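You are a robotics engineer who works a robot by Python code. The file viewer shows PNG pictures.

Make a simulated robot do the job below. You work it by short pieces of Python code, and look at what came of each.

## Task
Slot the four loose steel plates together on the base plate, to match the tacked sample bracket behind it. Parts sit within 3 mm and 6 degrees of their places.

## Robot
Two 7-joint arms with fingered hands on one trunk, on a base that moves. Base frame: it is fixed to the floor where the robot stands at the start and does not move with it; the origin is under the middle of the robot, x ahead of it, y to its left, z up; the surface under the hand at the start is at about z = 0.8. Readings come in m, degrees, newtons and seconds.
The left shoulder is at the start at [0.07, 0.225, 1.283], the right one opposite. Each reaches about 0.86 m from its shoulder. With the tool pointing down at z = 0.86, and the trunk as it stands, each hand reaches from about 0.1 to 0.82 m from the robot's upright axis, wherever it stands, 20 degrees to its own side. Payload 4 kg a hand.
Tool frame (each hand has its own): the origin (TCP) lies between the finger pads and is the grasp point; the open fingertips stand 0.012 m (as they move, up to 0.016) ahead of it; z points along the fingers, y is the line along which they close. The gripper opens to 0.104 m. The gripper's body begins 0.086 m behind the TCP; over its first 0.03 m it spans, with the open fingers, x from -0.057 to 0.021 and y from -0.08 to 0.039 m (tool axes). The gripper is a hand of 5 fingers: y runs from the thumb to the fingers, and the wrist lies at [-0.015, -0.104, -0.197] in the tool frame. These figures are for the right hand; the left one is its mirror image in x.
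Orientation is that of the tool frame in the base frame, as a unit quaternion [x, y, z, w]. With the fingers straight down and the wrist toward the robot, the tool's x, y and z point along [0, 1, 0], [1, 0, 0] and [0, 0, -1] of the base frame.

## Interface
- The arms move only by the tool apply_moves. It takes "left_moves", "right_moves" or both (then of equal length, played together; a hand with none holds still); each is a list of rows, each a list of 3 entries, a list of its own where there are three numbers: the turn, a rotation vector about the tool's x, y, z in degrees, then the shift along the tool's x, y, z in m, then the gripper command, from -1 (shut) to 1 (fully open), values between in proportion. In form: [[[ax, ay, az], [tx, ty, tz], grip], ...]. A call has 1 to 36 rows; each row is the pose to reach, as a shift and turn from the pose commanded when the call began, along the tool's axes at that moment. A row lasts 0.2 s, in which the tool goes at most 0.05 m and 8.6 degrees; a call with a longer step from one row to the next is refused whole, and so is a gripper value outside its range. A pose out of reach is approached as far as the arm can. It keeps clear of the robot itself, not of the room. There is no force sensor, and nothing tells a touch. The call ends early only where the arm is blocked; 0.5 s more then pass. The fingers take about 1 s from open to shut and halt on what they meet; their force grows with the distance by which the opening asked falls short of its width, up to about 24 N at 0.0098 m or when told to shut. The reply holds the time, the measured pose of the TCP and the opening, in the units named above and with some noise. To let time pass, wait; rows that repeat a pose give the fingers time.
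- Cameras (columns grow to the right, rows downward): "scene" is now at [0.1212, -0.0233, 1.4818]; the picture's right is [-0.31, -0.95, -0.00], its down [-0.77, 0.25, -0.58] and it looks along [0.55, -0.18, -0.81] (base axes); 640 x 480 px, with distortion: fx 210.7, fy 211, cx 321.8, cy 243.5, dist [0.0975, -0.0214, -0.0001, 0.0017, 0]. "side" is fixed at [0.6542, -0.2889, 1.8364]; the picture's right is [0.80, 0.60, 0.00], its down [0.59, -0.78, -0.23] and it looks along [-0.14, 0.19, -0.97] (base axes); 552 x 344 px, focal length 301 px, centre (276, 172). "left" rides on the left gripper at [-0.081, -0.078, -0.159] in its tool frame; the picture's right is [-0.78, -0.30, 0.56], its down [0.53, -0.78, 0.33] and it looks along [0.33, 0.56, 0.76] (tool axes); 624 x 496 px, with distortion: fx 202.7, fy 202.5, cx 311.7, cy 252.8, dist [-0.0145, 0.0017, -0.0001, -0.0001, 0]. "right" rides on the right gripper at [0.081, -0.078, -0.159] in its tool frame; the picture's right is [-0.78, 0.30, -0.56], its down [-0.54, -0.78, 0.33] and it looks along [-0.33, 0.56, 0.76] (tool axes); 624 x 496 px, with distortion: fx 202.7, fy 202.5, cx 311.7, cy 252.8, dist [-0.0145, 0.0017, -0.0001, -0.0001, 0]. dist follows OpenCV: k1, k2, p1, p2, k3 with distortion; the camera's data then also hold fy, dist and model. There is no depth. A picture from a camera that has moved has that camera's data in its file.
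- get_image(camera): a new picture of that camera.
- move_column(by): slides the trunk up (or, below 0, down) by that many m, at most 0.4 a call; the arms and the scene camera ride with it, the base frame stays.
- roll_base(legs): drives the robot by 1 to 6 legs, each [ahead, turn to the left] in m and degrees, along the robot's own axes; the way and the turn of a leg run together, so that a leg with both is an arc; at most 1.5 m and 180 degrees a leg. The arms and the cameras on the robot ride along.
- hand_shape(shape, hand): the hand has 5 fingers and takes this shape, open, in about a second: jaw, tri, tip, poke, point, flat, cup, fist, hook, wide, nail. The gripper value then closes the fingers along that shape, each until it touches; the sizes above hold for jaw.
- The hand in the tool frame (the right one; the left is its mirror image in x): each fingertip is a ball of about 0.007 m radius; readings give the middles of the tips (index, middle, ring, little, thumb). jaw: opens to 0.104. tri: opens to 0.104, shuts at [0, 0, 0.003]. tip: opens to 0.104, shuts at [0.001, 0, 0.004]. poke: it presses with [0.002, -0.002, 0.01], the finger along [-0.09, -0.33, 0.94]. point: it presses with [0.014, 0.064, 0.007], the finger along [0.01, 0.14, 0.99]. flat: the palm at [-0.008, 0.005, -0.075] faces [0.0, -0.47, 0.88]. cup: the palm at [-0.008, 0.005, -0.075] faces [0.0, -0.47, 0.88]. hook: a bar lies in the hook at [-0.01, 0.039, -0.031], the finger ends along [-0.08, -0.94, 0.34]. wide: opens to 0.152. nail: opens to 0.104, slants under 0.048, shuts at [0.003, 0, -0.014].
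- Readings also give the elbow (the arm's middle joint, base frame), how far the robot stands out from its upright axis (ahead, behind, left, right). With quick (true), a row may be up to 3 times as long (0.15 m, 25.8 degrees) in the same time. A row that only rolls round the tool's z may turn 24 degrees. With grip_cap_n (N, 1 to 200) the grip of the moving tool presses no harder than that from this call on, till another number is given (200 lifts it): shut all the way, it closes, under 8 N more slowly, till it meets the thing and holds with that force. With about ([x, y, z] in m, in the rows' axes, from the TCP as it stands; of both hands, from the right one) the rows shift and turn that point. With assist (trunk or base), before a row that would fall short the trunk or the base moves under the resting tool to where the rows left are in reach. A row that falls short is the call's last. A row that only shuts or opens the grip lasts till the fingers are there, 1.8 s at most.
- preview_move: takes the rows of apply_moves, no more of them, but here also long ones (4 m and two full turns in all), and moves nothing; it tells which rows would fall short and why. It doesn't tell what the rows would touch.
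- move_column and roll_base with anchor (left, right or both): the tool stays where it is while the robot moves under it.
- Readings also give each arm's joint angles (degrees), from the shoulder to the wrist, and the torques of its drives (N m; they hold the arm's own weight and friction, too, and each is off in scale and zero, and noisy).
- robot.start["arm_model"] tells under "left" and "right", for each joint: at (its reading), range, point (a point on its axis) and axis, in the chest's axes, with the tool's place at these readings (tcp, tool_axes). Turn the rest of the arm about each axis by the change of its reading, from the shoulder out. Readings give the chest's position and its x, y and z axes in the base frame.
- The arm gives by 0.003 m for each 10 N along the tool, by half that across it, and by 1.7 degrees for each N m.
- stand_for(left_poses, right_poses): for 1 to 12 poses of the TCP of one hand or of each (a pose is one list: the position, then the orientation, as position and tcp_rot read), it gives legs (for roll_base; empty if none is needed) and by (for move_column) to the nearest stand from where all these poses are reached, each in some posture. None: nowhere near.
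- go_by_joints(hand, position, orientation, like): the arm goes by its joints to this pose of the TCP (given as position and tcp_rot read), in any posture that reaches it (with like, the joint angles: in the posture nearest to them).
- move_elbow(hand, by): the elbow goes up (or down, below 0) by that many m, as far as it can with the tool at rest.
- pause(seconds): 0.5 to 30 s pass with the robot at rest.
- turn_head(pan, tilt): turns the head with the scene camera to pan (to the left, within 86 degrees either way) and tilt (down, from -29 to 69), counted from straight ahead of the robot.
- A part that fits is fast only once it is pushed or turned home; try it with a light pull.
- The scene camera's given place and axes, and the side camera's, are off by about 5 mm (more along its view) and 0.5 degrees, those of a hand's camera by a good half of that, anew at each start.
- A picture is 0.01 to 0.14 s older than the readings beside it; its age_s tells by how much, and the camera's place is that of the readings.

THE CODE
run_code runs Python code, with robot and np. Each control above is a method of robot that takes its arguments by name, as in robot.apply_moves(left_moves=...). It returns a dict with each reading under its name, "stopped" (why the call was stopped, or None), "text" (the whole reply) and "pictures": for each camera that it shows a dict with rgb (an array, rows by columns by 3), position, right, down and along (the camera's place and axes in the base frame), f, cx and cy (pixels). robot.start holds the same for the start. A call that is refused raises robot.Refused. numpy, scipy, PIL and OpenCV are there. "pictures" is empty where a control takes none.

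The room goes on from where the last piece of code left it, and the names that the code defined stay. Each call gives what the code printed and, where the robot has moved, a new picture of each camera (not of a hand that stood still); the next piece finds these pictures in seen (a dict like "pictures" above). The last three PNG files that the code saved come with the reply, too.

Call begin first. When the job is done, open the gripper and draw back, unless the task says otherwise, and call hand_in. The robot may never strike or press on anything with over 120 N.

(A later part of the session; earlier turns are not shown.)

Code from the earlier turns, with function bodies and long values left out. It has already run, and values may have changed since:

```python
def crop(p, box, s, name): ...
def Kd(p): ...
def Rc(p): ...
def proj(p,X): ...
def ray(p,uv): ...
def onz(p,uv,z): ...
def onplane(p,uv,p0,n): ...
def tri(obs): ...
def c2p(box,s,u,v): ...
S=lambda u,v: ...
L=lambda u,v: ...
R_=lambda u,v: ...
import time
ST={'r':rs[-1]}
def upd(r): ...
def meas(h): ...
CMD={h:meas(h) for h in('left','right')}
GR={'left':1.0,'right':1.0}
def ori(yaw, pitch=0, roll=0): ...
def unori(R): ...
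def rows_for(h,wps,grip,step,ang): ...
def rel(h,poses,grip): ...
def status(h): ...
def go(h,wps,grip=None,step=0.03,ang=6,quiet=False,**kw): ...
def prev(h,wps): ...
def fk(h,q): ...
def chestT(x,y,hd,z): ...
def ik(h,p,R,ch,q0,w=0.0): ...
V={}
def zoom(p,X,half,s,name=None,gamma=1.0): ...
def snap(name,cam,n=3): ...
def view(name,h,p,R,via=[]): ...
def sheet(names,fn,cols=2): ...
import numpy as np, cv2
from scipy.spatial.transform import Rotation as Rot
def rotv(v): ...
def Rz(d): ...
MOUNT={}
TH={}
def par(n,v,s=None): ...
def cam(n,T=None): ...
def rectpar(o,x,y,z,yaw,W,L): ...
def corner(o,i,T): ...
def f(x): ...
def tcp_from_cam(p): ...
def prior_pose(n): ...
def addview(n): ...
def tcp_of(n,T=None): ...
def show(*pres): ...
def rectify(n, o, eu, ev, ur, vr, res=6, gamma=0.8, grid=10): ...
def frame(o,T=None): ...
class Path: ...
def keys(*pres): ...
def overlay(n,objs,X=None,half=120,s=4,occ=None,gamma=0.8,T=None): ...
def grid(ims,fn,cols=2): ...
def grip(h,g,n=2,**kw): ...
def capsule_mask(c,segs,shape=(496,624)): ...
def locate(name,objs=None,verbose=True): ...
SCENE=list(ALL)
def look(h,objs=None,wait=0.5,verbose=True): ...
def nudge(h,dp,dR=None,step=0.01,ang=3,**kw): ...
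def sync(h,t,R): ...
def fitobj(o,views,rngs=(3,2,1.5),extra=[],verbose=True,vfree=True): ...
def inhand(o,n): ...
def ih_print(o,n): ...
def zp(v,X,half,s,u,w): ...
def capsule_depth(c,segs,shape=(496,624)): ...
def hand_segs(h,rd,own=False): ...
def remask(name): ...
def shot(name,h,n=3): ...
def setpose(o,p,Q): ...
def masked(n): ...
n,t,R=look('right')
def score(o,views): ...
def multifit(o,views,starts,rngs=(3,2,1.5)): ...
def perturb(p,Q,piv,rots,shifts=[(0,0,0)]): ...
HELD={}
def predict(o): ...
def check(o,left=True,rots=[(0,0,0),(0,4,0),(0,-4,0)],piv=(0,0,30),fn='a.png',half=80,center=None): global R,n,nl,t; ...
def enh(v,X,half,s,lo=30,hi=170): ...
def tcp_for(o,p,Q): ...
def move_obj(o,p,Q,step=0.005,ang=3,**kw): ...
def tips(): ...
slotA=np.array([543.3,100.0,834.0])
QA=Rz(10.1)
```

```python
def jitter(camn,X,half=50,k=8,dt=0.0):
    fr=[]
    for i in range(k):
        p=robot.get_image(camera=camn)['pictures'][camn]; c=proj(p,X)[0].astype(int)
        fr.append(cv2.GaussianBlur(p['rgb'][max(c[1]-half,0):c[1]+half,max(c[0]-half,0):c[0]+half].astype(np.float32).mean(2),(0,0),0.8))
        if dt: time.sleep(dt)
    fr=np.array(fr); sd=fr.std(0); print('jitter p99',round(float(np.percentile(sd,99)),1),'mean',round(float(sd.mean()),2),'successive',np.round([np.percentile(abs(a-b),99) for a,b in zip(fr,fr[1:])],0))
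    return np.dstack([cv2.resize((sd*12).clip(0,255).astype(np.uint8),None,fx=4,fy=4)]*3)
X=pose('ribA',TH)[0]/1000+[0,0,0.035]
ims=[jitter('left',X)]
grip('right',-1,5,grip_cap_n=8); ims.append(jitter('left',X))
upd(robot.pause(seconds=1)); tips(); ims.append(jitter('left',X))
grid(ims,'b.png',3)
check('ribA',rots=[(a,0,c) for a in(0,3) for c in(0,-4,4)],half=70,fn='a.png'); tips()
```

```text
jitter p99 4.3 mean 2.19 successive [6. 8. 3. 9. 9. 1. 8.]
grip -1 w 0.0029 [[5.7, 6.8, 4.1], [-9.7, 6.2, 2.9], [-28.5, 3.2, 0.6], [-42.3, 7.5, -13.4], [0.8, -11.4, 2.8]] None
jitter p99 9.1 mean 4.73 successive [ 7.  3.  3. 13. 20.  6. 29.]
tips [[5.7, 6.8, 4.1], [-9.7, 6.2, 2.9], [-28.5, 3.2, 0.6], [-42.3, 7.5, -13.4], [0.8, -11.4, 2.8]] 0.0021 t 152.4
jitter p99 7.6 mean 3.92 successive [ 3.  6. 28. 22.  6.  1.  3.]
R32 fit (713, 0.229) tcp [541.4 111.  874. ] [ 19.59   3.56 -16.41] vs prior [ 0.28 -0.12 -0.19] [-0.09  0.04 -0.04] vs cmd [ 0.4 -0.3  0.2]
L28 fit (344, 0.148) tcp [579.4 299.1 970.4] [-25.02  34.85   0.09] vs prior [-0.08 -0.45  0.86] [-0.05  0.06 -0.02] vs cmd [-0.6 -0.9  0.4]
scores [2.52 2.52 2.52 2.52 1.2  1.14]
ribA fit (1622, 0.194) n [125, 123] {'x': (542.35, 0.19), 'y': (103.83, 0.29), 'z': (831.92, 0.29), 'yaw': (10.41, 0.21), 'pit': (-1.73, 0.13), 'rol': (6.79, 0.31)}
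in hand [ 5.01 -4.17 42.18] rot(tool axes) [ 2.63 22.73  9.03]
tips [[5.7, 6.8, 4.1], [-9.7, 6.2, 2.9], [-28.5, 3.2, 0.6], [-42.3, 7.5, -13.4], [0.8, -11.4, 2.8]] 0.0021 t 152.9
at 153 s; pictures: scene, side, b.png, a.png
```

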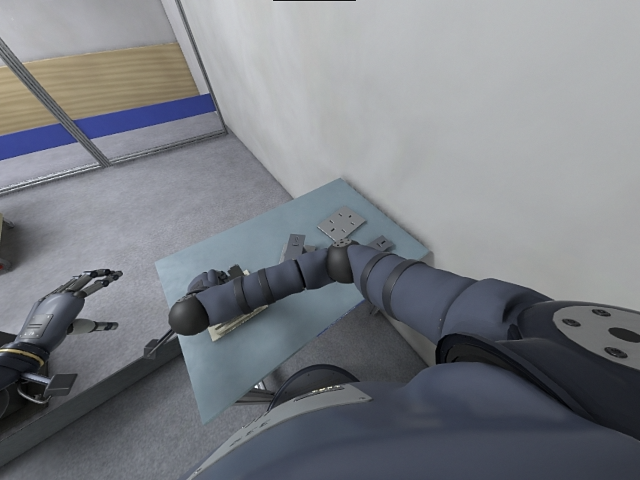

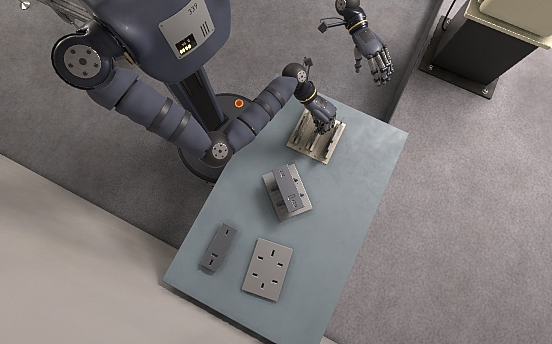

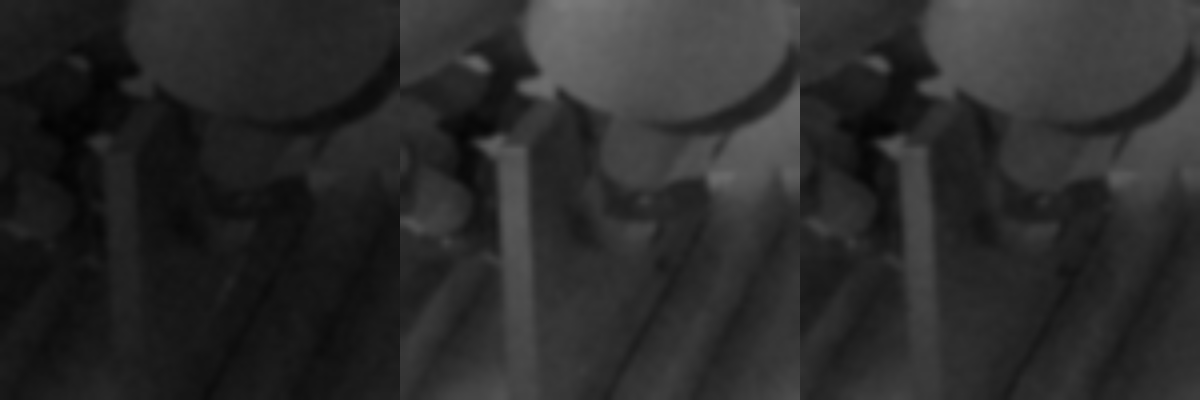

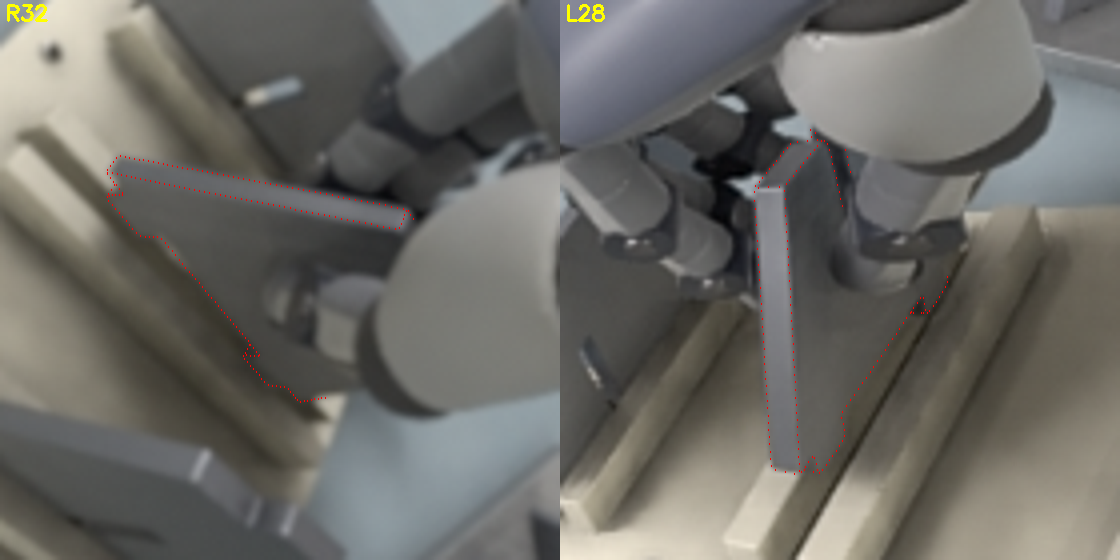

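```python
sync('right',t,R)
move_obj('ribA',np.array([542.9,102.0,824.0]),Rz(10.2)@rotv([np.radians(3),0,0]),step=0.003,ang=2)
move_obj('ribA',np.array([543.2,100.5,815.5]),Rz(10.2),step=0.003,ang=2)
tips()
check('ribA',rots=[(a,0,c) for a in(0,3) for c in(0,)],half=70,fn='a.png'); tips()
```

```text
right p=[0.5424 0.1115 0.8647] ypr=[ 19.36   1.44 -20.16] err_mm=[-0.4 -0.7 -0.7] w=0.0021 q=[51.2, -12.8, -92.3, 78.0, 9.0, -88.0, 59.4] elbow=[0.3735, -0.1816, 1.0723] chest=[0.0788, -0.0045, 1.2711]
right p=[0.5428 0.114  0.8566] ypr=[ 19.6    0.79 -22.74] err_mm=[0.1 1.2 0.2] w=0.0021 q=[50.8, -14.6, -93.7, 74.6, 8.4, -88.3, 58.6] elbow=[0.3719, -0.1702, 1.0672] chest=[0.0786, -0.0044, 1.2711]
tips [[5.7, 6.8, 4.1], [-9.7, 6.2, 2.9], [-28.5, 3.2, 0.6], [-42.3, 7.5, -13.4], [0.8, -11.4, 2.8]] 0.0021 t 154.8
R33 fit (698, 0.241) tcp [542.9 111.9 856.3] [ 19.53   0.72 -22.86] vs prior [-0.02 -1.26 -0.52] [-0.01  0.02 -0.03] vs cmd [ 0.2 -0.9 -0. ]
L29 fit (246, 0.159) tcp [579.6 299.  970.1] [-25.02  34.84   0.13] vs prior [ 0.12 -0.56  0.62] [-0.02  0.05  0.  ] vs cmd [-0.4 -1.   0.1]
scores [2.25 2.13]
ribA fit (1380, 0.198) n [87, 71] {'x': (549.12, 0.47), 'y': (100.02, 0.91), 'z': (816.13, 1.01), 'yaw': (16.03, 0.83), 'pit': (-2.52, 0.33), 'rol': (-0.59, 1.01)}
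in hand [ 3.37  1.41 42.23] rot(tool axes) [-1.06 22.16  3.81]
tips [[5.7, 6.8, 4.1], [-9.7, 6.2, 2.9], [-28.5, 3.2, 0.6], [-42.3, 7.5, -13.4], [0.8, -11.4, 2.8]] 0.0021 t 155.3
at 155 s; pictures: scene, right, side, a.png
```

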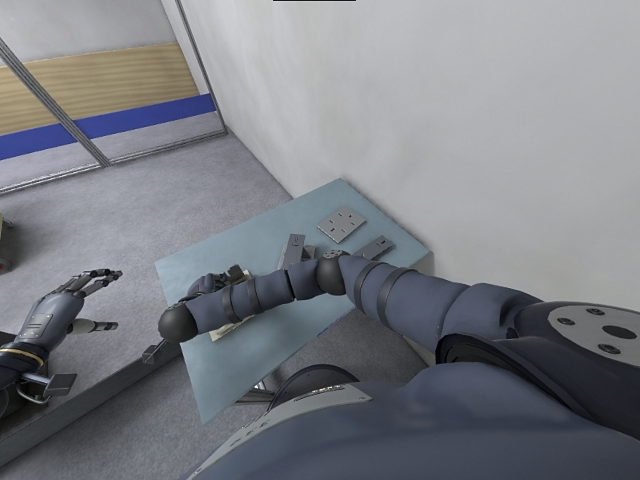

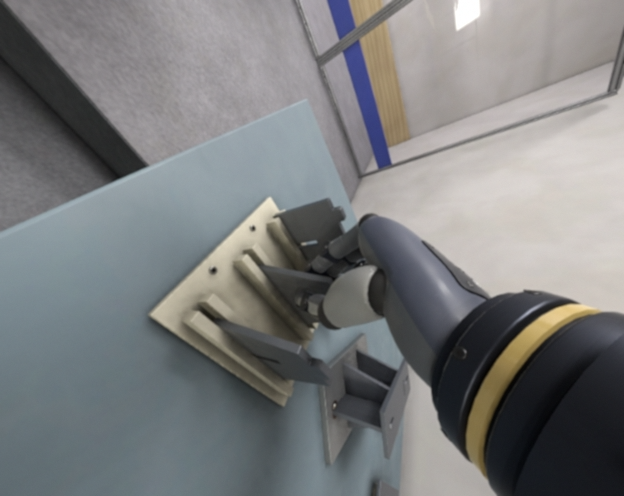

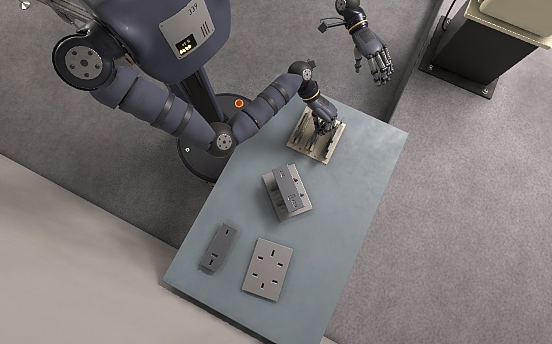

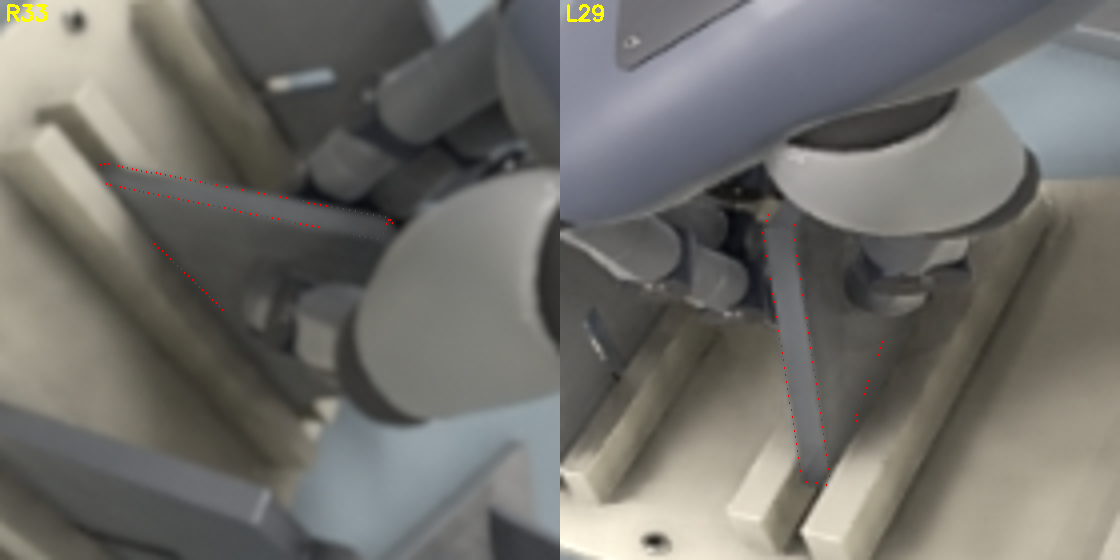

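```python
grip('right',-0.78,2); grip('right',-0.6,2)
p0,_=CMD['right']
go('right',[(p0+[0,0,0.004],ori(11,0,-20)),(p0+[0,0,0.08],ori(11,0,-15))],step=0.01,ang=3)
go('right',[((0.56,0.04,0.95),ori(10,0))])
n,t,R=look('right'); nl,_,_=look('left',wait=0)
multifit('ribA',[n,nl],perturb(np.array([543.3,100.5,814.5]),Rz(10.1),(0,0,0),[(0,a,0) for a in(-6,0,6)]))
fitobj('ribB',[n,nl]); fitobj('web',[n,nl])
grid([overlay(v,['ribA','ribB','web'],np.array([0.543,0.1,0.85]),100,3,SCENE) for v in(n,nl)],'a.png')
```

```text
grip -0.78 w 0.01 [[6.4, 13.3, 4.2], [-11.2, 11.9, 3.9], [-27.8, 13.3, 0.3], [-42.0, 15.2, -12.3], [-0.2, -14.1, 3.4]] None
grip -0.6 w 0.0191 [[6.1, 18.1, 4.9], [-10.7, 16.8, 3.8], [-27.9, 17.1, 0.6], [-41.8, 20.0, -11.7], [0.3, -18.0, 2.8]] None
right p=[0.5423 0.1146 0.9348] ypr=[ 10.81   0.05 -15.02] err_mm=[-0.4  1.8 -1.6] w=0.0191 q=[61.6, -13.7, -90.3, 83.1, 22.2, -96.3, 68.9] elbow=[0.4059, -0.181, 1.1214] chest=[0.0784, -0.0048, 1.2716]
right p=[0.5599 0.0404 0.9481] ypr=[ 9.82  0.07 -0.09] err_mm=[-0.1  0.4 -1.9] w=0.0191 q=[59.6, 6.5, -82.1, 100.5, 25.6, -86.3, 70.1] elbow=[0.396, -0.2944, 1.1095] chest=[0.0797, -0.0044, 1.2726]
R34 fit (719, 0.194) tcp [560.7  39.2 949. ] [ 9.78  0.15 -0.1 ] vs prior [0.16 0.18 0.77] [ 0.05 -0.01  0.05] vs cmd [ 0.7 -0.8 -1. ]
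L30 fit (527, 0.18) tcp [579.3 299.1 970.5] [-25.02  34.88   0.02] vs prior [-0.03 -0.54  0.91] [-0.1   0.06 -0.08] vs cmd [-0.7 -0.9  0.5]
scores [2.49 1.33 1.22]
ribA fit (1918, 0.17) n [96, 132] {'x': (544.23, 0.29), 'y': (99.28, 0.3), 'z': (814.27, 0.26), 'yaw': (10.09, 0.12), 'pit': (-0.28, 0.24), 'rol': (-0.46, 0.35)}
ribB fit (1692, 0.178) n [85, 50] {'x': (483.9, 0.15), 'y': (89.54, 0.36), 'z': (814.89, 0.41), 'yaw': (10.04, 0.16), 'pit': (-0.15, 0.13), 'rol': (-0.28, 0.34)}
web fit (1702, 0.169) n [171, 202] {'x': (602.08, 0.23), 'y': (110.45, 0.14), 'z': (814.4, 0.25), 'yaw': (10.18, 0.09), 'pit': (-0.12, 0.25), 'rol': (0.04, 0.16)}
at 162 s; pictures: scene, right, side, a.png
```

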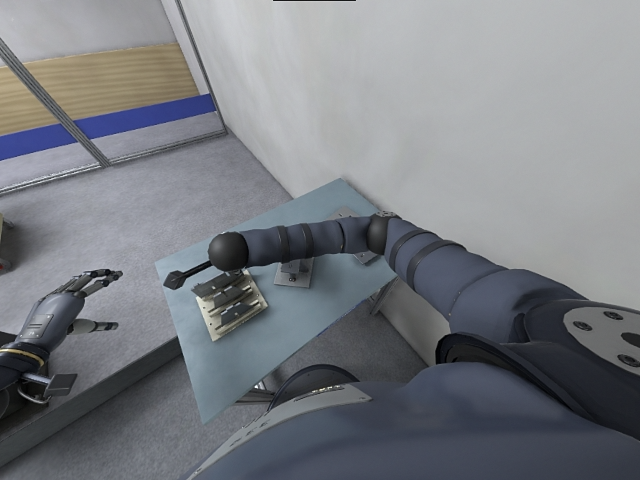

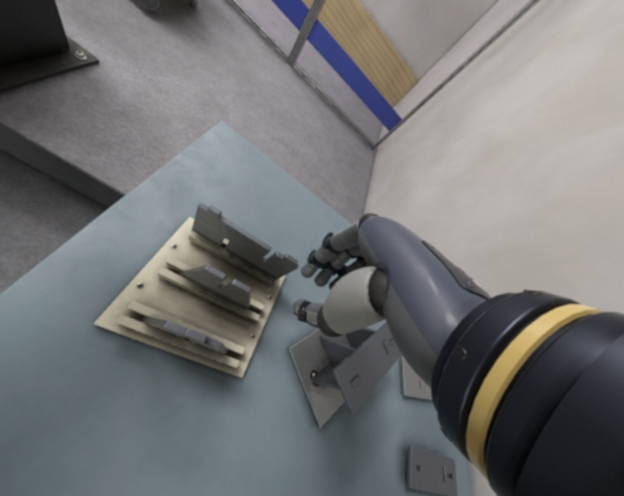

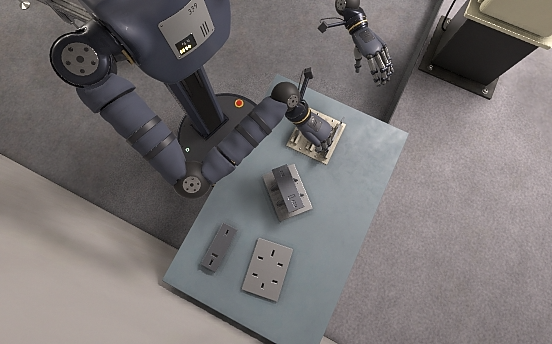

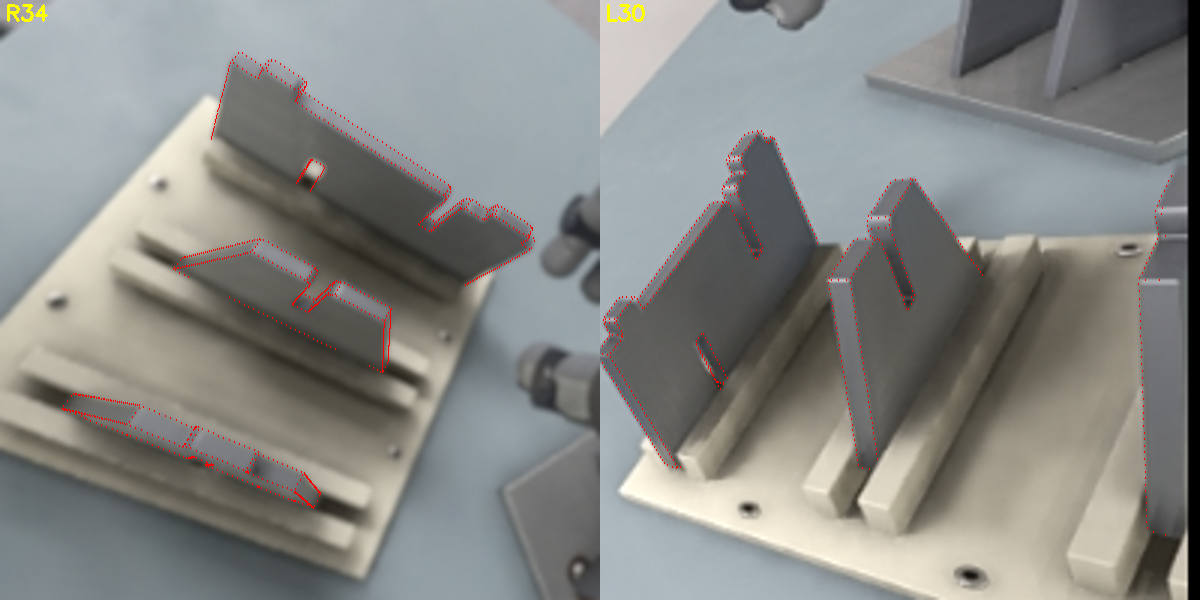

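```python
t16,R16=tcp_of('R16')
for nm,uv in[('pip',(717-560,142)),('dip',(838-560,117)),('mid',(775-560,120))]:
    for xx in(-22,-38):
        X=onplane(cam('L13'),zp('L13',t16,70,4,*uv),t16+R16@np.array([xx/1000,0,0]),R16[:,0])[0]; print(nm,np.round(R16.T@(X-t16)*1000,1))
r=upd(robot.hand_shape(shape='tri',hand='right')); GR['right']=1
grip('right',-0.6,3,grip_cap_n=12)
oA,RA=pose('ribA',TH); yaw=10.1; ex=Rz(yaw)[:,1]; ey=Rz(yaw)[:,0]
sync('right',t,R); gp=oA/1000+ex*0.0195
go('right',[((gp[0],gp[1],0.93),ori(yaw)),((gp[0],gp[1],0.90),ori(yaw))],step=0.02)
n,t,R=look('right'); sync('right',t,R)
go('right',[((gp[0],gp[1],0.860),ori(yaw))],step=0.01)
n,t,R=look('right'); print('tcp in rib frame',(t*1000-oA)@RA)
grip('right',-0.8,2); grip('right',-1,4)
for i in range(3): upd(robot.pause(seconds=0.7)); tips()
HELD['ribA']=inhand('ribA',n)
check('ribA',rots=[(0,a,0) for a in(0,3,-3)],piv=(0,0,0),half=70)
```

```text
pip [-22.   25.8 -34.8]
pip [-38.   34.9 -24.5]
dip [-22.   -0.2 -36.6]
dip [-38.    7.1 -26.4]
mid [-22.   11.9 -38.8]
mid [-38.   20.  -28.8]
grip -0.6 w 0.0191 [[9.2, 17.5, 4.9], [-9.3, 17.4, 4.5], [-25.4, -7.2, -54.4], [-35.4, -7.5, -61.8], [-0.3, -18.1, 3.1]] None
right p=[0.5394 0.119  0.9002] ypr=[10.23  0.06 -0.25] err_mm=[-1.4  0.5  0.2] w=0.0189 q=[57.8, -6.3, -90.2, 87.4, 21.9, -82.5, 76.8] elbow=[0.3969, -0.221, 1.0979] chest=[0.0779, -0.005, 1.2736]
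R35 fit (417, 0.195) tcp [541.3 119.8 900.4] [10.21  0.05 -0.18] vs prior [ 1.2  -0.26  0.55] [ 0.02  0.02 -0.07] vs cmd [0.5 1.4 0.4]
right p=[0.5405 0.119  0.8599] ypr=[10.3  -0.48  0.04] err_mm=[-0.3  0.5 -0.1] w=0.0189 q=[54.3, -6.1, -92.2, 83.1, 19.0, -77.6, 77.1] elbow=[0.3866, -0.2199, 1.0821] chest=[0.0779, -0.0051, 1.2736]
R36 fit (418, 0.252) tcp [540.2 117.8 860.5] [10.31 -0.46  0.08] vs prior [ 0.34 -0.2   0.32] [-0.01  0.03  0.  ] vs cmd [-0.6 -0.6  0.5]
tcp in rib frame [-0.51   18.6045 46.3503]
grip -0.8 w 0.0101 [[9.1, 13.0, 3.2], [-8.7, 13.6, 4.1], [-25.0, -7.1, -55.9], [-37.1, -8.7, -62.2], [-0.3, -15.4, 2.6]] None
grip -1 w 0.001 [[9.1, 7.0, 3.6], [-9.4, 6.8, 4.1], [-25.3, -7.0, -62.7], [-35.6, -7.2, -68.2], [0.0, -9.1, 2.7]] None
tips [[8.4, 7.5, 4.1], [-7.4, 7.4, 3.6], [-24.6, -3.6, -66.0], [-37.1, -5.8, -71.5], [0.0, -9.1, 2.7]] 0.0009 t 173.4
tips [[8.4, 7.5, 4.1], [-7.4, 7.4, 3.6], [-24.6, -3.6, -66.0], [-37.1, -5.8, -71.5], [0.0, -9.1, 2.7]] 0.0009 t 174.1
tips [[8.4, 7.5, 4.1], [-7.4, 7.4, 3.6], [-24.6, -3.6, -66.0], [-37.1, -5.8, -71.5], [0.0, -9.1, 2.7]] 0.0009 t 174.8
R37 fit (434, 0.256) tcp [540.4 117.9 860. ] [10.32 -0.45  0.09] vs prior [ 0.31 -0.16  0.27] [-0.01  0.02  0.01] vs cmd [-0.4 -0.5 -0. ]
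L31 fit (380, 0.167) tcp [579.4 299.1 970.5] [-25.    34.82   0.07] vs prior [-0.05 -0.46  0.95] [-0.04  0.09 -0.03] vs cmd [-0.6 -0.9  0.5]
scores [2.53 2.01 1.32]
ribA fit (1221, 0.185) n [79, 72] {'x': (545.01, 1.15), 'y': (98.89, 0.81), 'z': (814.41, 0.74), 'yaw': (12.56, 1.09), 'pit': (-0.11, 0.61), 'rol': (-0.96, 0.89)}
in hand [-19.65   1.51  45.51] rot(tool axes) [-0.58 -1.06 -2.24]
at 175 s; pictures: scene, right, side, a.png
```

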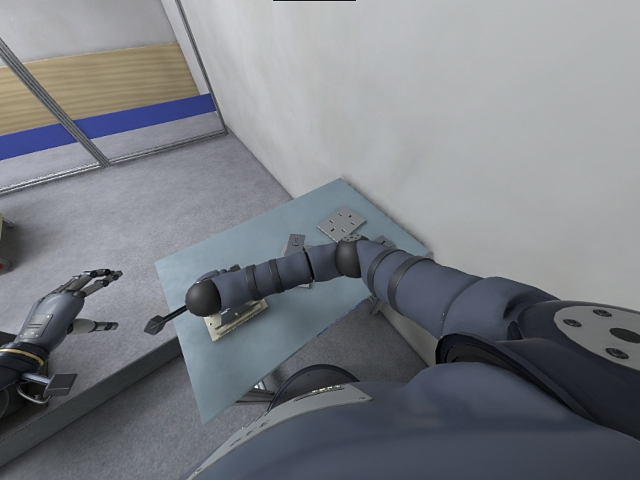

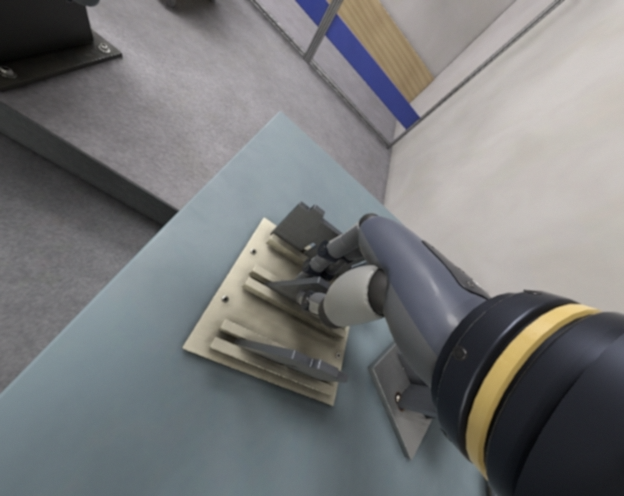

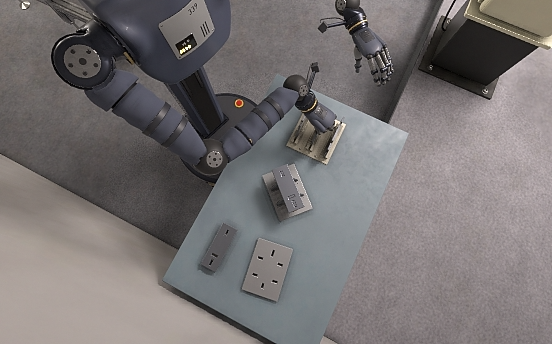

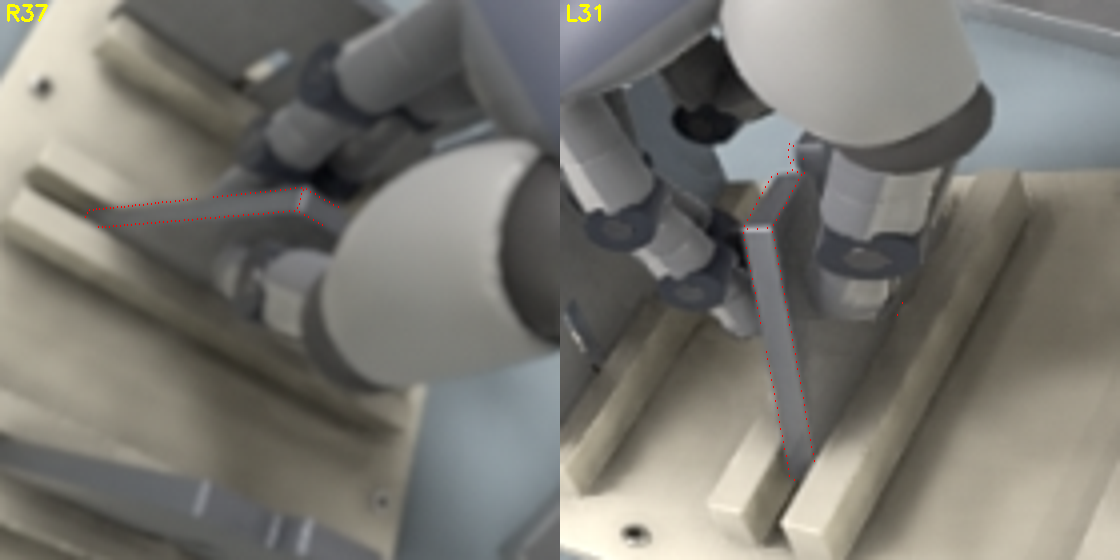

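```python
setpose('ribA',oA,RA); HELD['ribA']=inhand('ribA',n); ih_print('ribA',n)
nudge('right',[0,0,0.008],step=0.002); tips()
check('ribA',rots=[(a,0,0) for a in(0,4,8)],piv=(0,19,43),half=70); tips()
upd(robot.pause(seconds=4)); tips()
check('ribA',rots=[(a,0,0) for a in(0,4)],piv=(0,19,43),half=70)
```

```text
in hand [-19.12   0.8   45.66] rot(tool axes) [-0.73 -0.55  0.23]
right p=[0.5391 0.1198 0.8664] ypr=[10.39 -0.31  0.19] err_mm=[-1.7  1.3 -1.6] w=0.0009 q=[54.6, -6.1, -91.7, 84.1, 19.2, -78.6, 77.0] elbow=[0.3871, -0.2201, 1.0842] chest=[0.0783, -0.0051, 1.2736]
tips [[8.4, 7.5, 4.1], [-7.4, 7.4, 3.6], [-24.6, -3.6, -66.0], [-37.1, -5.8, -71.5], [0.0, -9.1, 2.7]] 0.0009 t 176.5
R38 fit (411, 0.21) tcp [539.3 119.1 867.3] [10.29 -0.38  0.18] vs prior [-0.11 -0.27  0.7 ] [-0.03  0.04 -0.04] vs cmd [-1.5  0.6 -0.7]
L32 fit (360, 0.16) tcp [579.6 299.1 970.5] [-25.03  34.82   0.08] vs prior [ 0.03 -0.49  0.92] [-0.04  0.08 -0.03] vs cmd [-0.4 -0.9  0.5]
scores [2.62 2.52 2.47]
ribA fit (1206, 0.176) n [86, 86] {'x': (543.1, 0.38), 'y': (103.06, 0.64), 'z': (819.1, 0.74), 'yaw': (11.38, 0.53), 'pit': (-0.07, 0.21), 'rol': (4.44, 0.67)}
in hand [-16.57   1.22  48.16] rot(tool axes) [-0.42  4.25 -1.09]
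tips [[8.4, 7.5, 4.1], [-7.4, 7.4, 3.6], [-24.6, -3.6, -66.0], [-37.1, -5.8, -71.5], [0.0, -9.1, 2.7]] 0.0009 t 177.0
tips [[8.4, 7.5, 4.1], [-7.4, 7.4, 3.6], [-24.6, -3.6, -66.0], [-37.1, -5.8, -71.5], [0.0, -9.1, 2.7]] 0.0009 t 181.0
R39 fit (423, 0.223) tcp [539.3 119.  867.2] [10.29 -0.38  0.18] vs prior [-0.11 -0.25  0.65] [-0.03  0.04 -0.04] vs cmd [-1.5  0.5 -0.8]
L33 fit (377, 0.17) tcp [579.6 299.1 970.4] [-25.02  34.82   0.08] vs prior [ 0.02 -0.5   0.96] [-0.05  0.08 -0.03] vs cmd [-0.4 -0.9  0.4]
scores [2.55 2.55]
ribA fit (1230, 0.18) n [95, 83] {'x': (543.79, 0.43), 'y': (103.05, 0.65), 'z': (818.68, 0.75), 'yaw': (11.94, 0.66), 'pit': (-0.39, 0.2), 'rol': (4.55, 0.66)}
in hand [-16.61   1.92  48.51] rot(tool axes) [-0.71  4.35 -1.68]
at 182 s; pictures: scene, right, side, a.png
```

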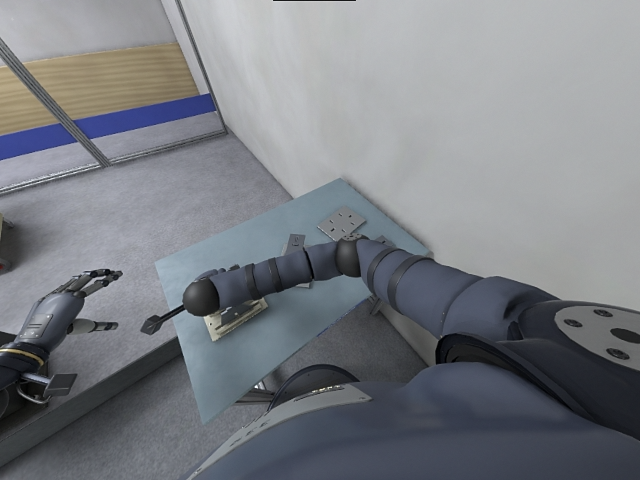

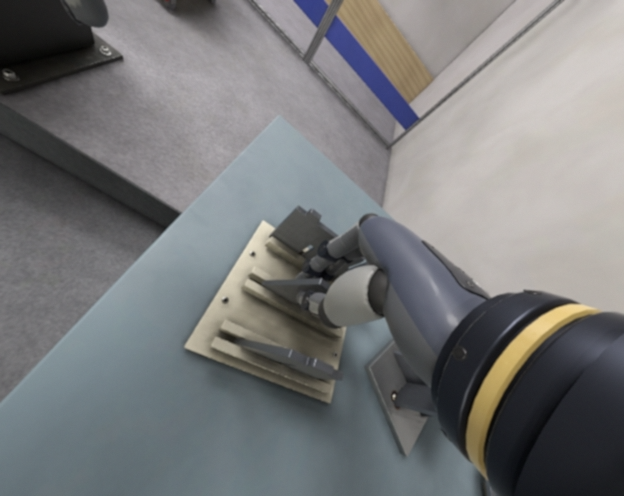

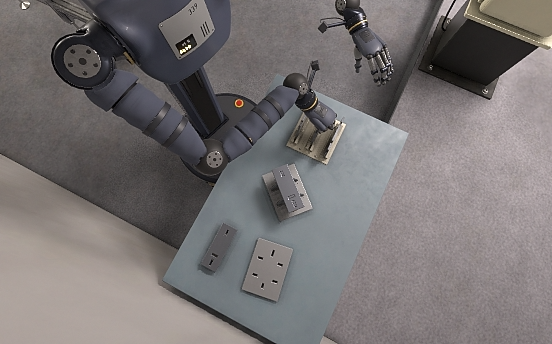

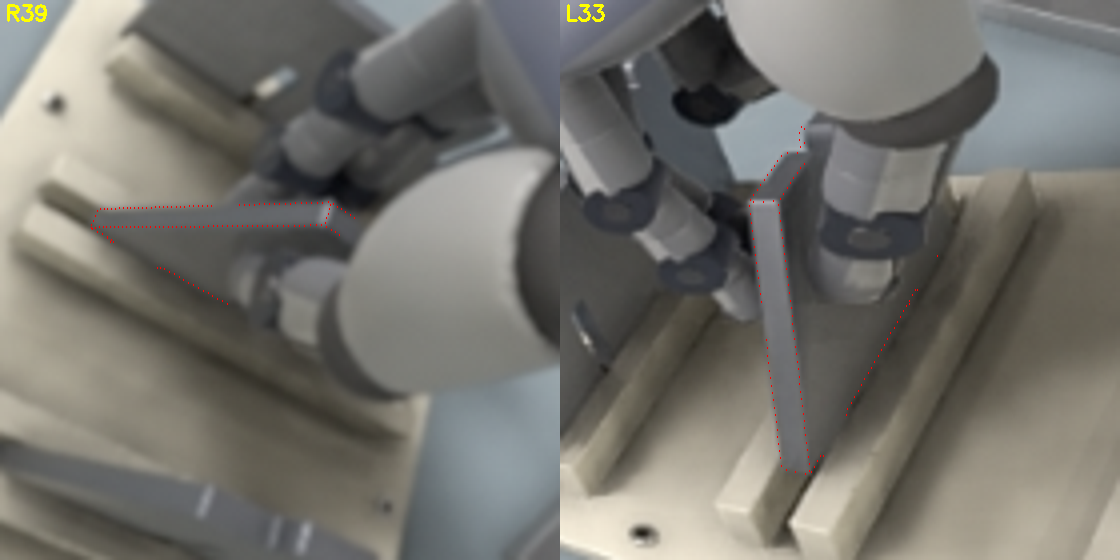

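```python
nudge('right',[0,0,0.006],step=0.002); tips()
check('ribA',rots=[(a,0,c) for a in(0,4,8) for c in(0,-2)],piv=(0,19,43),half=70); tips()
```

```text
right p=[0.5379 0.1191 0.8734] ypr=[10.39 -0.31  0.19] err_mm=[-2.9  0.6 -0.6] w=0.0012 q=[55.0, -5.9, -91.3, 85.1, 19.5, -79.5, 76.9] elbow=[0.3892, -0.2206, 1.086] chest=[0.0783, -0.0052, 1.2736]
tips [[8.4, 7.5, 4.1], [-7.4, 7.4, 3.6], [-24.6, -3.6, -66.0], [-37.1, -5.8, -71.5], [-1.3, -8.8, 3.9]] 0.0012 t 182.4
R40 fit (409, 0.239) tcp [538.3 118.4 873.2] [10.29 -0.38  0.19] vs prior [ 0.2  -0.22  0.36] [-0.02  0.06 -0.02] vs cmd [-2.5 -0.1 -0.8]
L34 fit (377, 0.174) tcp [579.5 299.1 970.4] [-25.01  34.85   0.08] vs prior [-0.06 -0.47  0.99] [-0.05  0.07 -0.05] vs cmd [-0.5 -0.9  0.4]
scores [2.75 2.74 2.73 2.73 2.59 2.58]
ribA fit (1199, 0.187) n [87, 78] {'x': (542.21, 1.16), 'y': (103.85, 0.76), 'z': (824.48, 0.67), 'yaw': (11.36, 1.09), 'pit': (-0.79, 0.65), 'rol': (6.7, 0.79)}
in hand [-15.15   1.5   48.7 ] rot(tool axes) [-1.11  6.53 -1.12]
tips [[8.4, 7.5, 4.1], [-7.4, 7.4, 3.6], [-24.6, -3.6, -66.0], [-37.1, -5.8, -71.5], [-1.3, -8.8, 3.9]] 0.0012 t 182.9
at 183 s; pictures: scene, right, side, a.png
```

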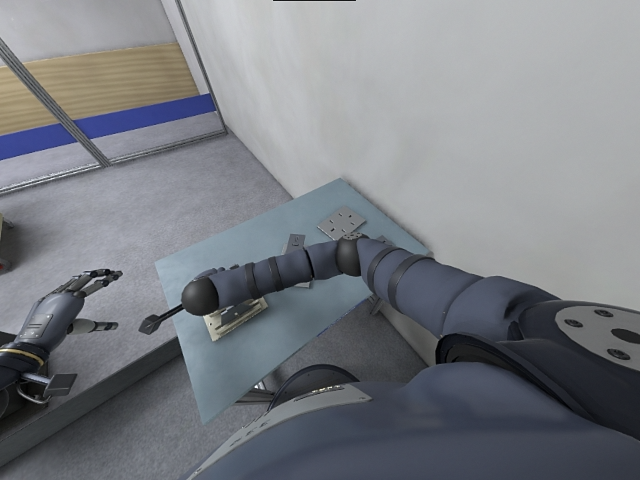

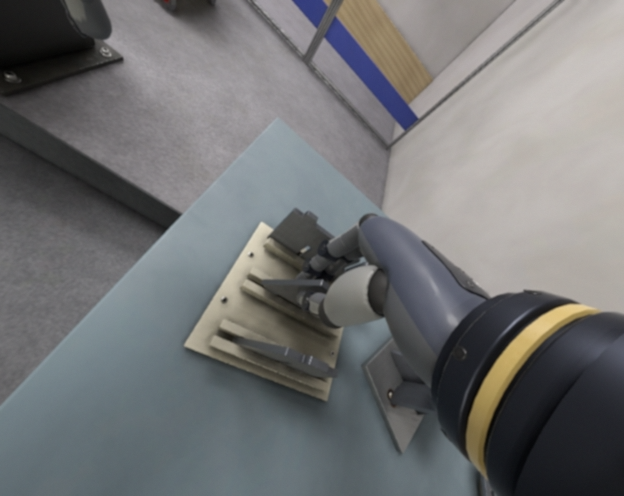

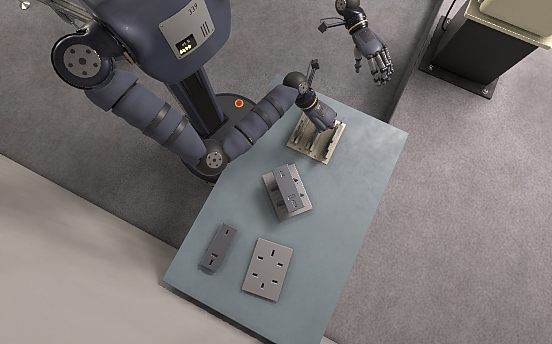

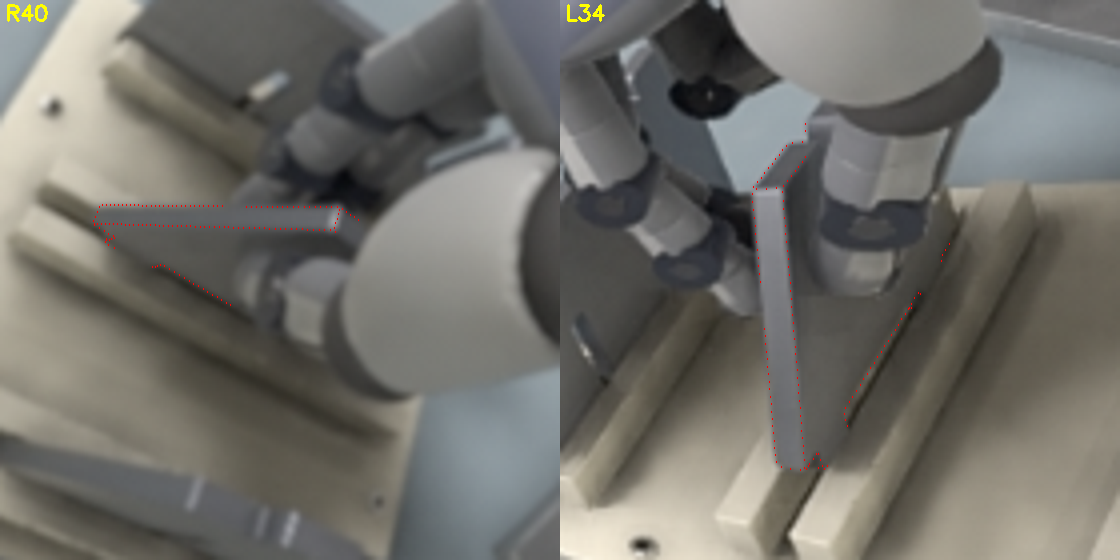

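```python
nudge('right',ey*0.001+[0,0,0.016],step=0.003); tips()
check('ribA',rots=[(a,b,c) for a in(0,4) for b in(0,3) for c in(0,-3,3)],piv=(0,19,43),half=70); tips()
upd(robot.pause(seconds=6)); tips()
check('ribA',rots=[(a,0,0) for a in(0,3)],piv=(0,19,43),half=70)
```

```text
right p=[0.5388 0.1185 0.8914] ypr=[10.39 -0.4   0.12] err_mm=[-3.  -0.2  1.4] w=0.0012 q=[56.2, -6.0, -89.7, 86.6, 20.9, -81.6, 75.9] elbow=[0.3925, -0.2208, 1.0918] chest=[0.0782, -0.0052, 1.2736]
tips [[7.7, 6.1, 4.1], [-7.4, 7.4, 3.6], [-24.6, -3.6, -66.0], [-37.1, -5.8, -71.5], [-1.3, -8.8, 3.9]] 0.0012 t 184.5
R41 fit (386, 0.209) tcp [540.1 119.2 891.5] [10.29 -0.39  0.21] vs prior [0.   0.11 0.18] [ 0.01  0.03 -0.03] vs cmd [-1.6  0.6  1.5]
L35 fit (404, 0.162) tcp [579.4 299.2 970.6] [-25.03  34.87   0.04] vs prior [-0.06 -0.36  1.01] [-0.1   0.05 -0.06] vs cmd [-0.6 -0.8  0.6]
scores [2.98 2.98 2.98 2.98 2.96 2.68]
ribA fit (1243, 0.172) n [93, 109] {'x': (542.08, 0.3), 'y': (105.57, 0.43), 'z': (842.86, 0.45), 'yaw': (12.52, 0.27), 'pit': (1.69, 0.13), 'rol': (8.19, 0.36)}
in hand [-13.92  -0.2   48.68] rot(tool axes) [ 1.45  7.92 -2.13]
tips [[9.3, 5.9, 4.0], [-7.4, 7.4, 3.6], [-24.6, -3.6, -66.0], [-37.1, -5.8, -71.5], [0.7, -10.5, 3.0]] 0.0014 t 185.0
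tips [[9.3, 5.9, 4.0], [-7.4, 7.4, 3.6], [-24.6, -3.6, -66.0], [-37.1, -5.8, -71.5], [0.7, -10.5, 3.0]] 0.0012 t 191.0
R42 fit (386, 0.197) tcp [540.2 119.2 891.4] [10.29 -0.4   0.21] vs prior [0.01 0.12 0.15] [ 0.01  0.05 -0.02] vs cmd [-1.6  0.5  1.4]
L36 fit (404, 0.156) tcp [579.4 299.2 970.5] [-25.02  34.88   0.03] vs prior [-0.1  -0.33  0.98] [-0.1   0.06 -0.07] vs cmd [-0.6 -0.8  0.5]
scores [3.08 3.02]
ribA fit (1246, 0.172) n [90, 108] {'x': (541.59, 0.3), 'y': (106.29, 0.42), 'z': (842.23, 0.44), 'yaw': (11.8, 0.22), 'pit': (1.8, 0.13), 'rol': (9.04, 0.32)}
in hand [-13.09  -0.52  49.21] rot(tool axes) [ 1.52  8.79 -1.39]
at 192 s; pictures: scene, right, side, a.png
```

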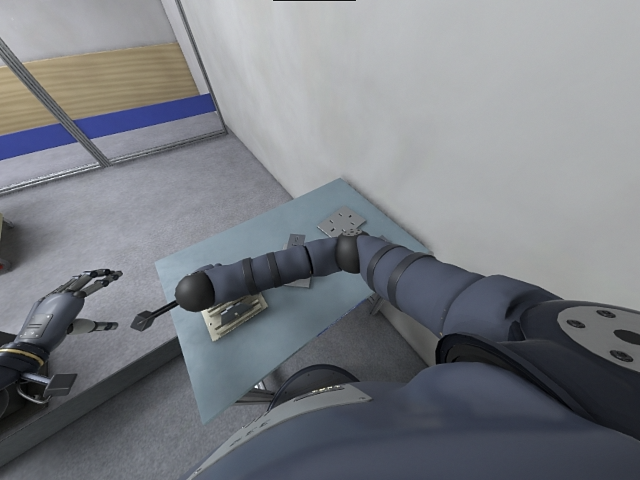

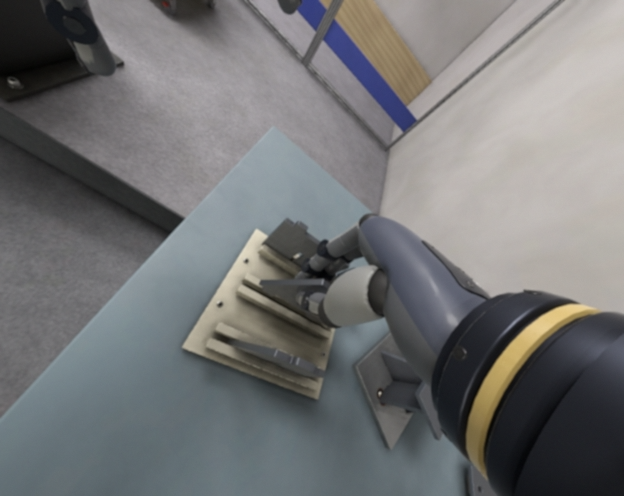

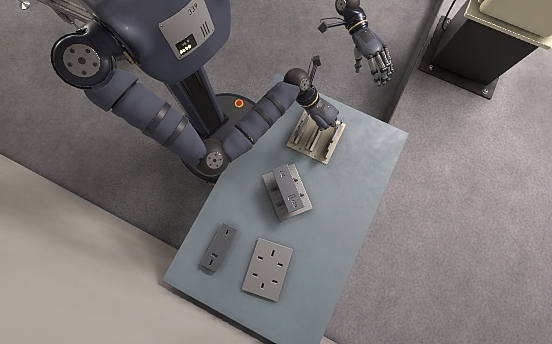

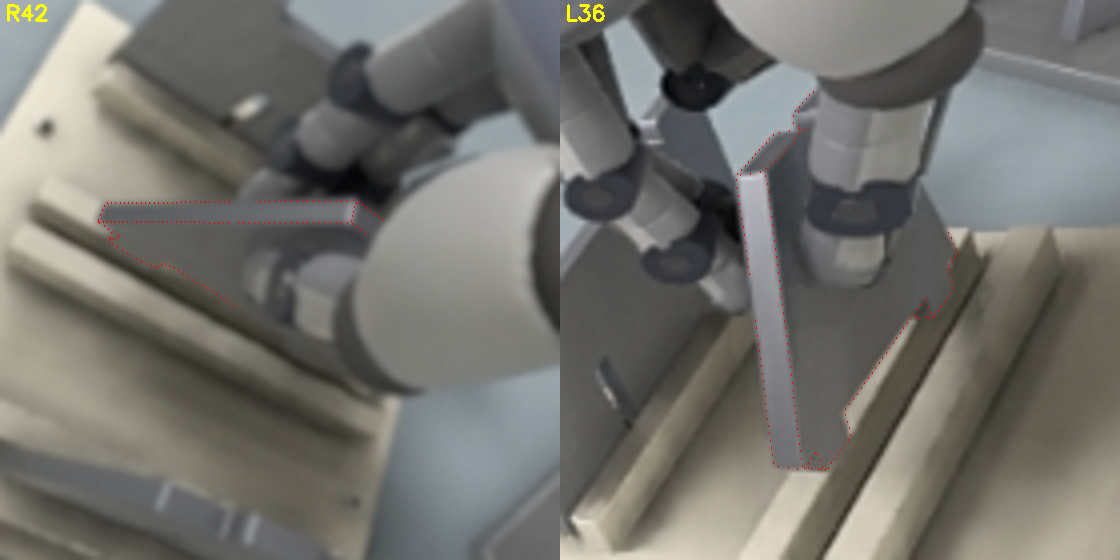

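```python
CH=chestT(0.078,-0.005,-8.2,1.275)
def spheres(segs,step=0.015):
    out=[]
    for a,b,ra,rb in segs:
        k=int(np.linalg.norm(b-a)/step)+2
        for s in np.linspace(0,1,k): out.append(np.r_[a+(b-a)*s,ra+(rb-ra)*s])
    return np.array(out)
def fake(h,p,R,elbow,tp): return {h+'_position':p,h+'_tcp_rot':R.as_quat(),h+'_fingertips':tp,h+'_elbow':elbow}
ob,Rb=pose('base',TH)
def inbase(x,y,z): return ob+Rb@np.array([x,y,z])
QRIB=Rz(TH['base.yaw']-90)
def right_sph(pR,RR):
    q,e,pts=ik('right',pR,RR,CH,np.array([32,12,-17,80,-16,-97,70.]))
    return spheres(hand_segs('right',fake('right',pR,RR,pts[3],ST['r']['right_fingertips']))+[(pts[1],pts[3],0.07,0.065)]),q,e
pR,RR=tcp_for('ribA',inbase(0,25.4,10),QRIB); SR,q,e=right_sph(pR,RR); print(pR,unori(RR),q,e)
FIST=[[-0.006,0.0,-0.05],[0.011,0,-0.05],[0.027,0,-0.05],[0.04,0,-0.05],[0,-0.02,-0.03]]
def objdist(S):
    d=S[:,2]-0.8-S[:,3]
    for o,half,top in[('sbase',(0.055,0.08),0.895),('rack',(0.08,0.085),0.895),('base',(0.06,0.085),0.895)]:
        c,Q=pose(o,TH); l=(S[:,:3]-c/1000)@Q
        dd=np.c_[np.maximum(abs(l[:,0])-half[0],0),np.maximum(abs(l[:,1])-half[1],0),np.maximum(S[:,2]-top,0)]
        d=np.minimum(d,np.linalg.norm(dd,axis=1)-S[:,3])
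    return d.min()
def search(SRs,targets,N=6000,seed=0,occ=('sbase','scap'),margin=0.03):
    rng=np.random.default_rng(seed); res=[]; sh=CH[0]+CH[1].apply([0.07,0.225,0]); SRa=np.vstack(SRs)
    c0,Q0=pose('sbase',TH); sample=[(c0,Q0,rect(0,0,70,152),[],0,82)]
    for i in range(N):
        p=rng.uniform([0.5,-0.3,0.85],[0.9,0.05,1.05]); ypr=rng.uniform([-90,0,-50],[20,80,50]); R=ori(*ypr)
        wr=p+R.apply([0.015,-0.104,-0.197])
        if np.linalg.norm(wr-sh)>0.605: continue
        Rm=R.as_matrix(); C=Rm@MOUNT['left'][1]; c=dict(V['L3']); c.update(position=p+Rm@MOUNT['left'][0],right=C[:,0],down=C[:,1],along=C[:,2])
        D=targets-c['position']
        if ((D@c['along'])<0.5*np.linalg.norm(D,axis=1)).any(): continue
        uv=proj(c,targets)
        if not((uv[:,0]>340).all() and (uv[:,0]<605).all() and (uv[:,1]>15).all() and (uv[:,1]<480).all()): continue
        if occluded(targets*1000,c['position']*1000,sample).any(): continue
        Dn=D/np.linalg.norm(D,axis=1)[:,None]; rel_=SRs[0][:,:3]-c['position']; al=rel_@Dn.T; perp=np.sqrt(np.maximum((rel_**2).sum(1)[:,None]-al**2,0))
        if ((perp<SRs[0][:,3:]*0.8)&(al>0)&(al<np.linalg.norm(D,axis=1))).any(): continue
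        SL=spheres(hand_segs('left',fake('left',p,R,wr+(sh-wr)*0.45+[0,0.03,-0.05],FIST)),0.025)
        dR=(np.linalg.norm(SL[:,None,:3]-SRa[None,:,:3],axis=2)-SL[:,None,3]-SRa[None,:,3]).min(); dO=objdist(SL)
        if dR<margin or dO<0.025: continue
        m=targets.mean(0); J=(proj(c,m+np.eye(3)*0.001)-proj(c,m)); sv=np.linalg.svd(J)[1]
        res.append((np.sqrt(sv[0]*sv[1]),p,ypr,dR,dO,c['position']))
    res.sort(key=lambda r:-r[0]); return res
tg=np.array([inbase(sx*45,25.4,z) for sx in(-1,1) for z in(0,15)])/1000
SR2=right_sph(pR+[0,0,0.06],RR)[0]
res=search([SR,SR2],tg,N=40000); print(len(res))
for r_ in res[:10]:
    q,e,pts=ik('left',r_[1],ori(*r_[2]),CH,np.array([50,0,-55,60,20,-40,15.]))
    print(round(r_[0],2),r_[1],np.round(r_[2]),round(r_[3],3),round(r_[4],3),r_[5],np.round(q),round(e,1))
```

```text
[ 0.6928 -0.3431  0.8672] [-72.5    1.61  -8.77] [ 52.3935   9.2072 -45.9352  49.1921   0.7746 -95.6113  85.7079] 0.006341659945169912
3561
1.23 [ 0.7857 -0.1505  0.8674] [ 11.   3. -49.] 0.063 0.044 [ 0.6889 -0.0997  1.0288] [ 42.   2. -45.  50.  13. -23.  79.] 0.0
1.22 [ 0.5994 -0.1775  0.997 ] [ 12.  76. -41.] 0.031 0.035 [ 0.4074 -0.1729  0.9632] [ -2. -13. -29.  84.  13.  31. -19.] 0.0
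1.2 [ 0.7054 -0.1264  0.9138] [-41.  10.  23.] 0.035 0.033 [ 0.5422 -0.1664  1.0128] [ 51.   9. -70.  79.   6. -64.  33.] 0.0
1.2 [ 0.5852 -0.1907  0.9531] [  3.  71. -11.] 0.032 0.029 [ 0.3998 -0.2491  0.9377] [ 18.  -5. -68.  73. -96. -71. 107.] 0.0
1.19 [ 0.508  -0.1553  0.938 ] [-27.  50.  50.] 0.04 0.04 [ 0.3556 -0.2724  0.9053] [ 10. -14. -70.  74. -93. -89.  60.] 0.0
1.16 [ 0.6422 -0.1467  0.9731] [ 12.  61. -41.] 0.056 0.033 [ 0.448  -0.1448  0.9905] [   5.   -3.  -36.   88. -113.  -26.  128.] 0.0
1.15 [ 0.5424 -0.1933  0.9262] [-16.  73.  22.] 0.052 0.033 [ 0.3737 -0.2835  0.8882] [  15.  -14.  -71.   59. -102.  -85.   99.] 0.0
1.15 [ 0.772  -0.1343  0.9102] [-42.  25.   1.] 0.053 0.055 [ 0.6132 -0.1055  1.0196] [ 48.  11. -58.  64.  27. -28.  18.] 0.0
1.14 [ 0.7584 -0.1673  0.9361] [-77.  39.  36.] 0.033 0.029 [ 0.5777 -0.0953  0.9502] [ 43.  12. -59.  66. -25.  -4.  40.] 0.0
1.13 [ 0.6943 -0.097   0.9703] [-55.  21.  40.] 0.041 0.081 [ 0.5033 -0.1115  1.0067] [ 41.  17. -64.  97. -14. -59.  24.] 0.0
at 192 s; pictures: none, as the robot has not moved
```

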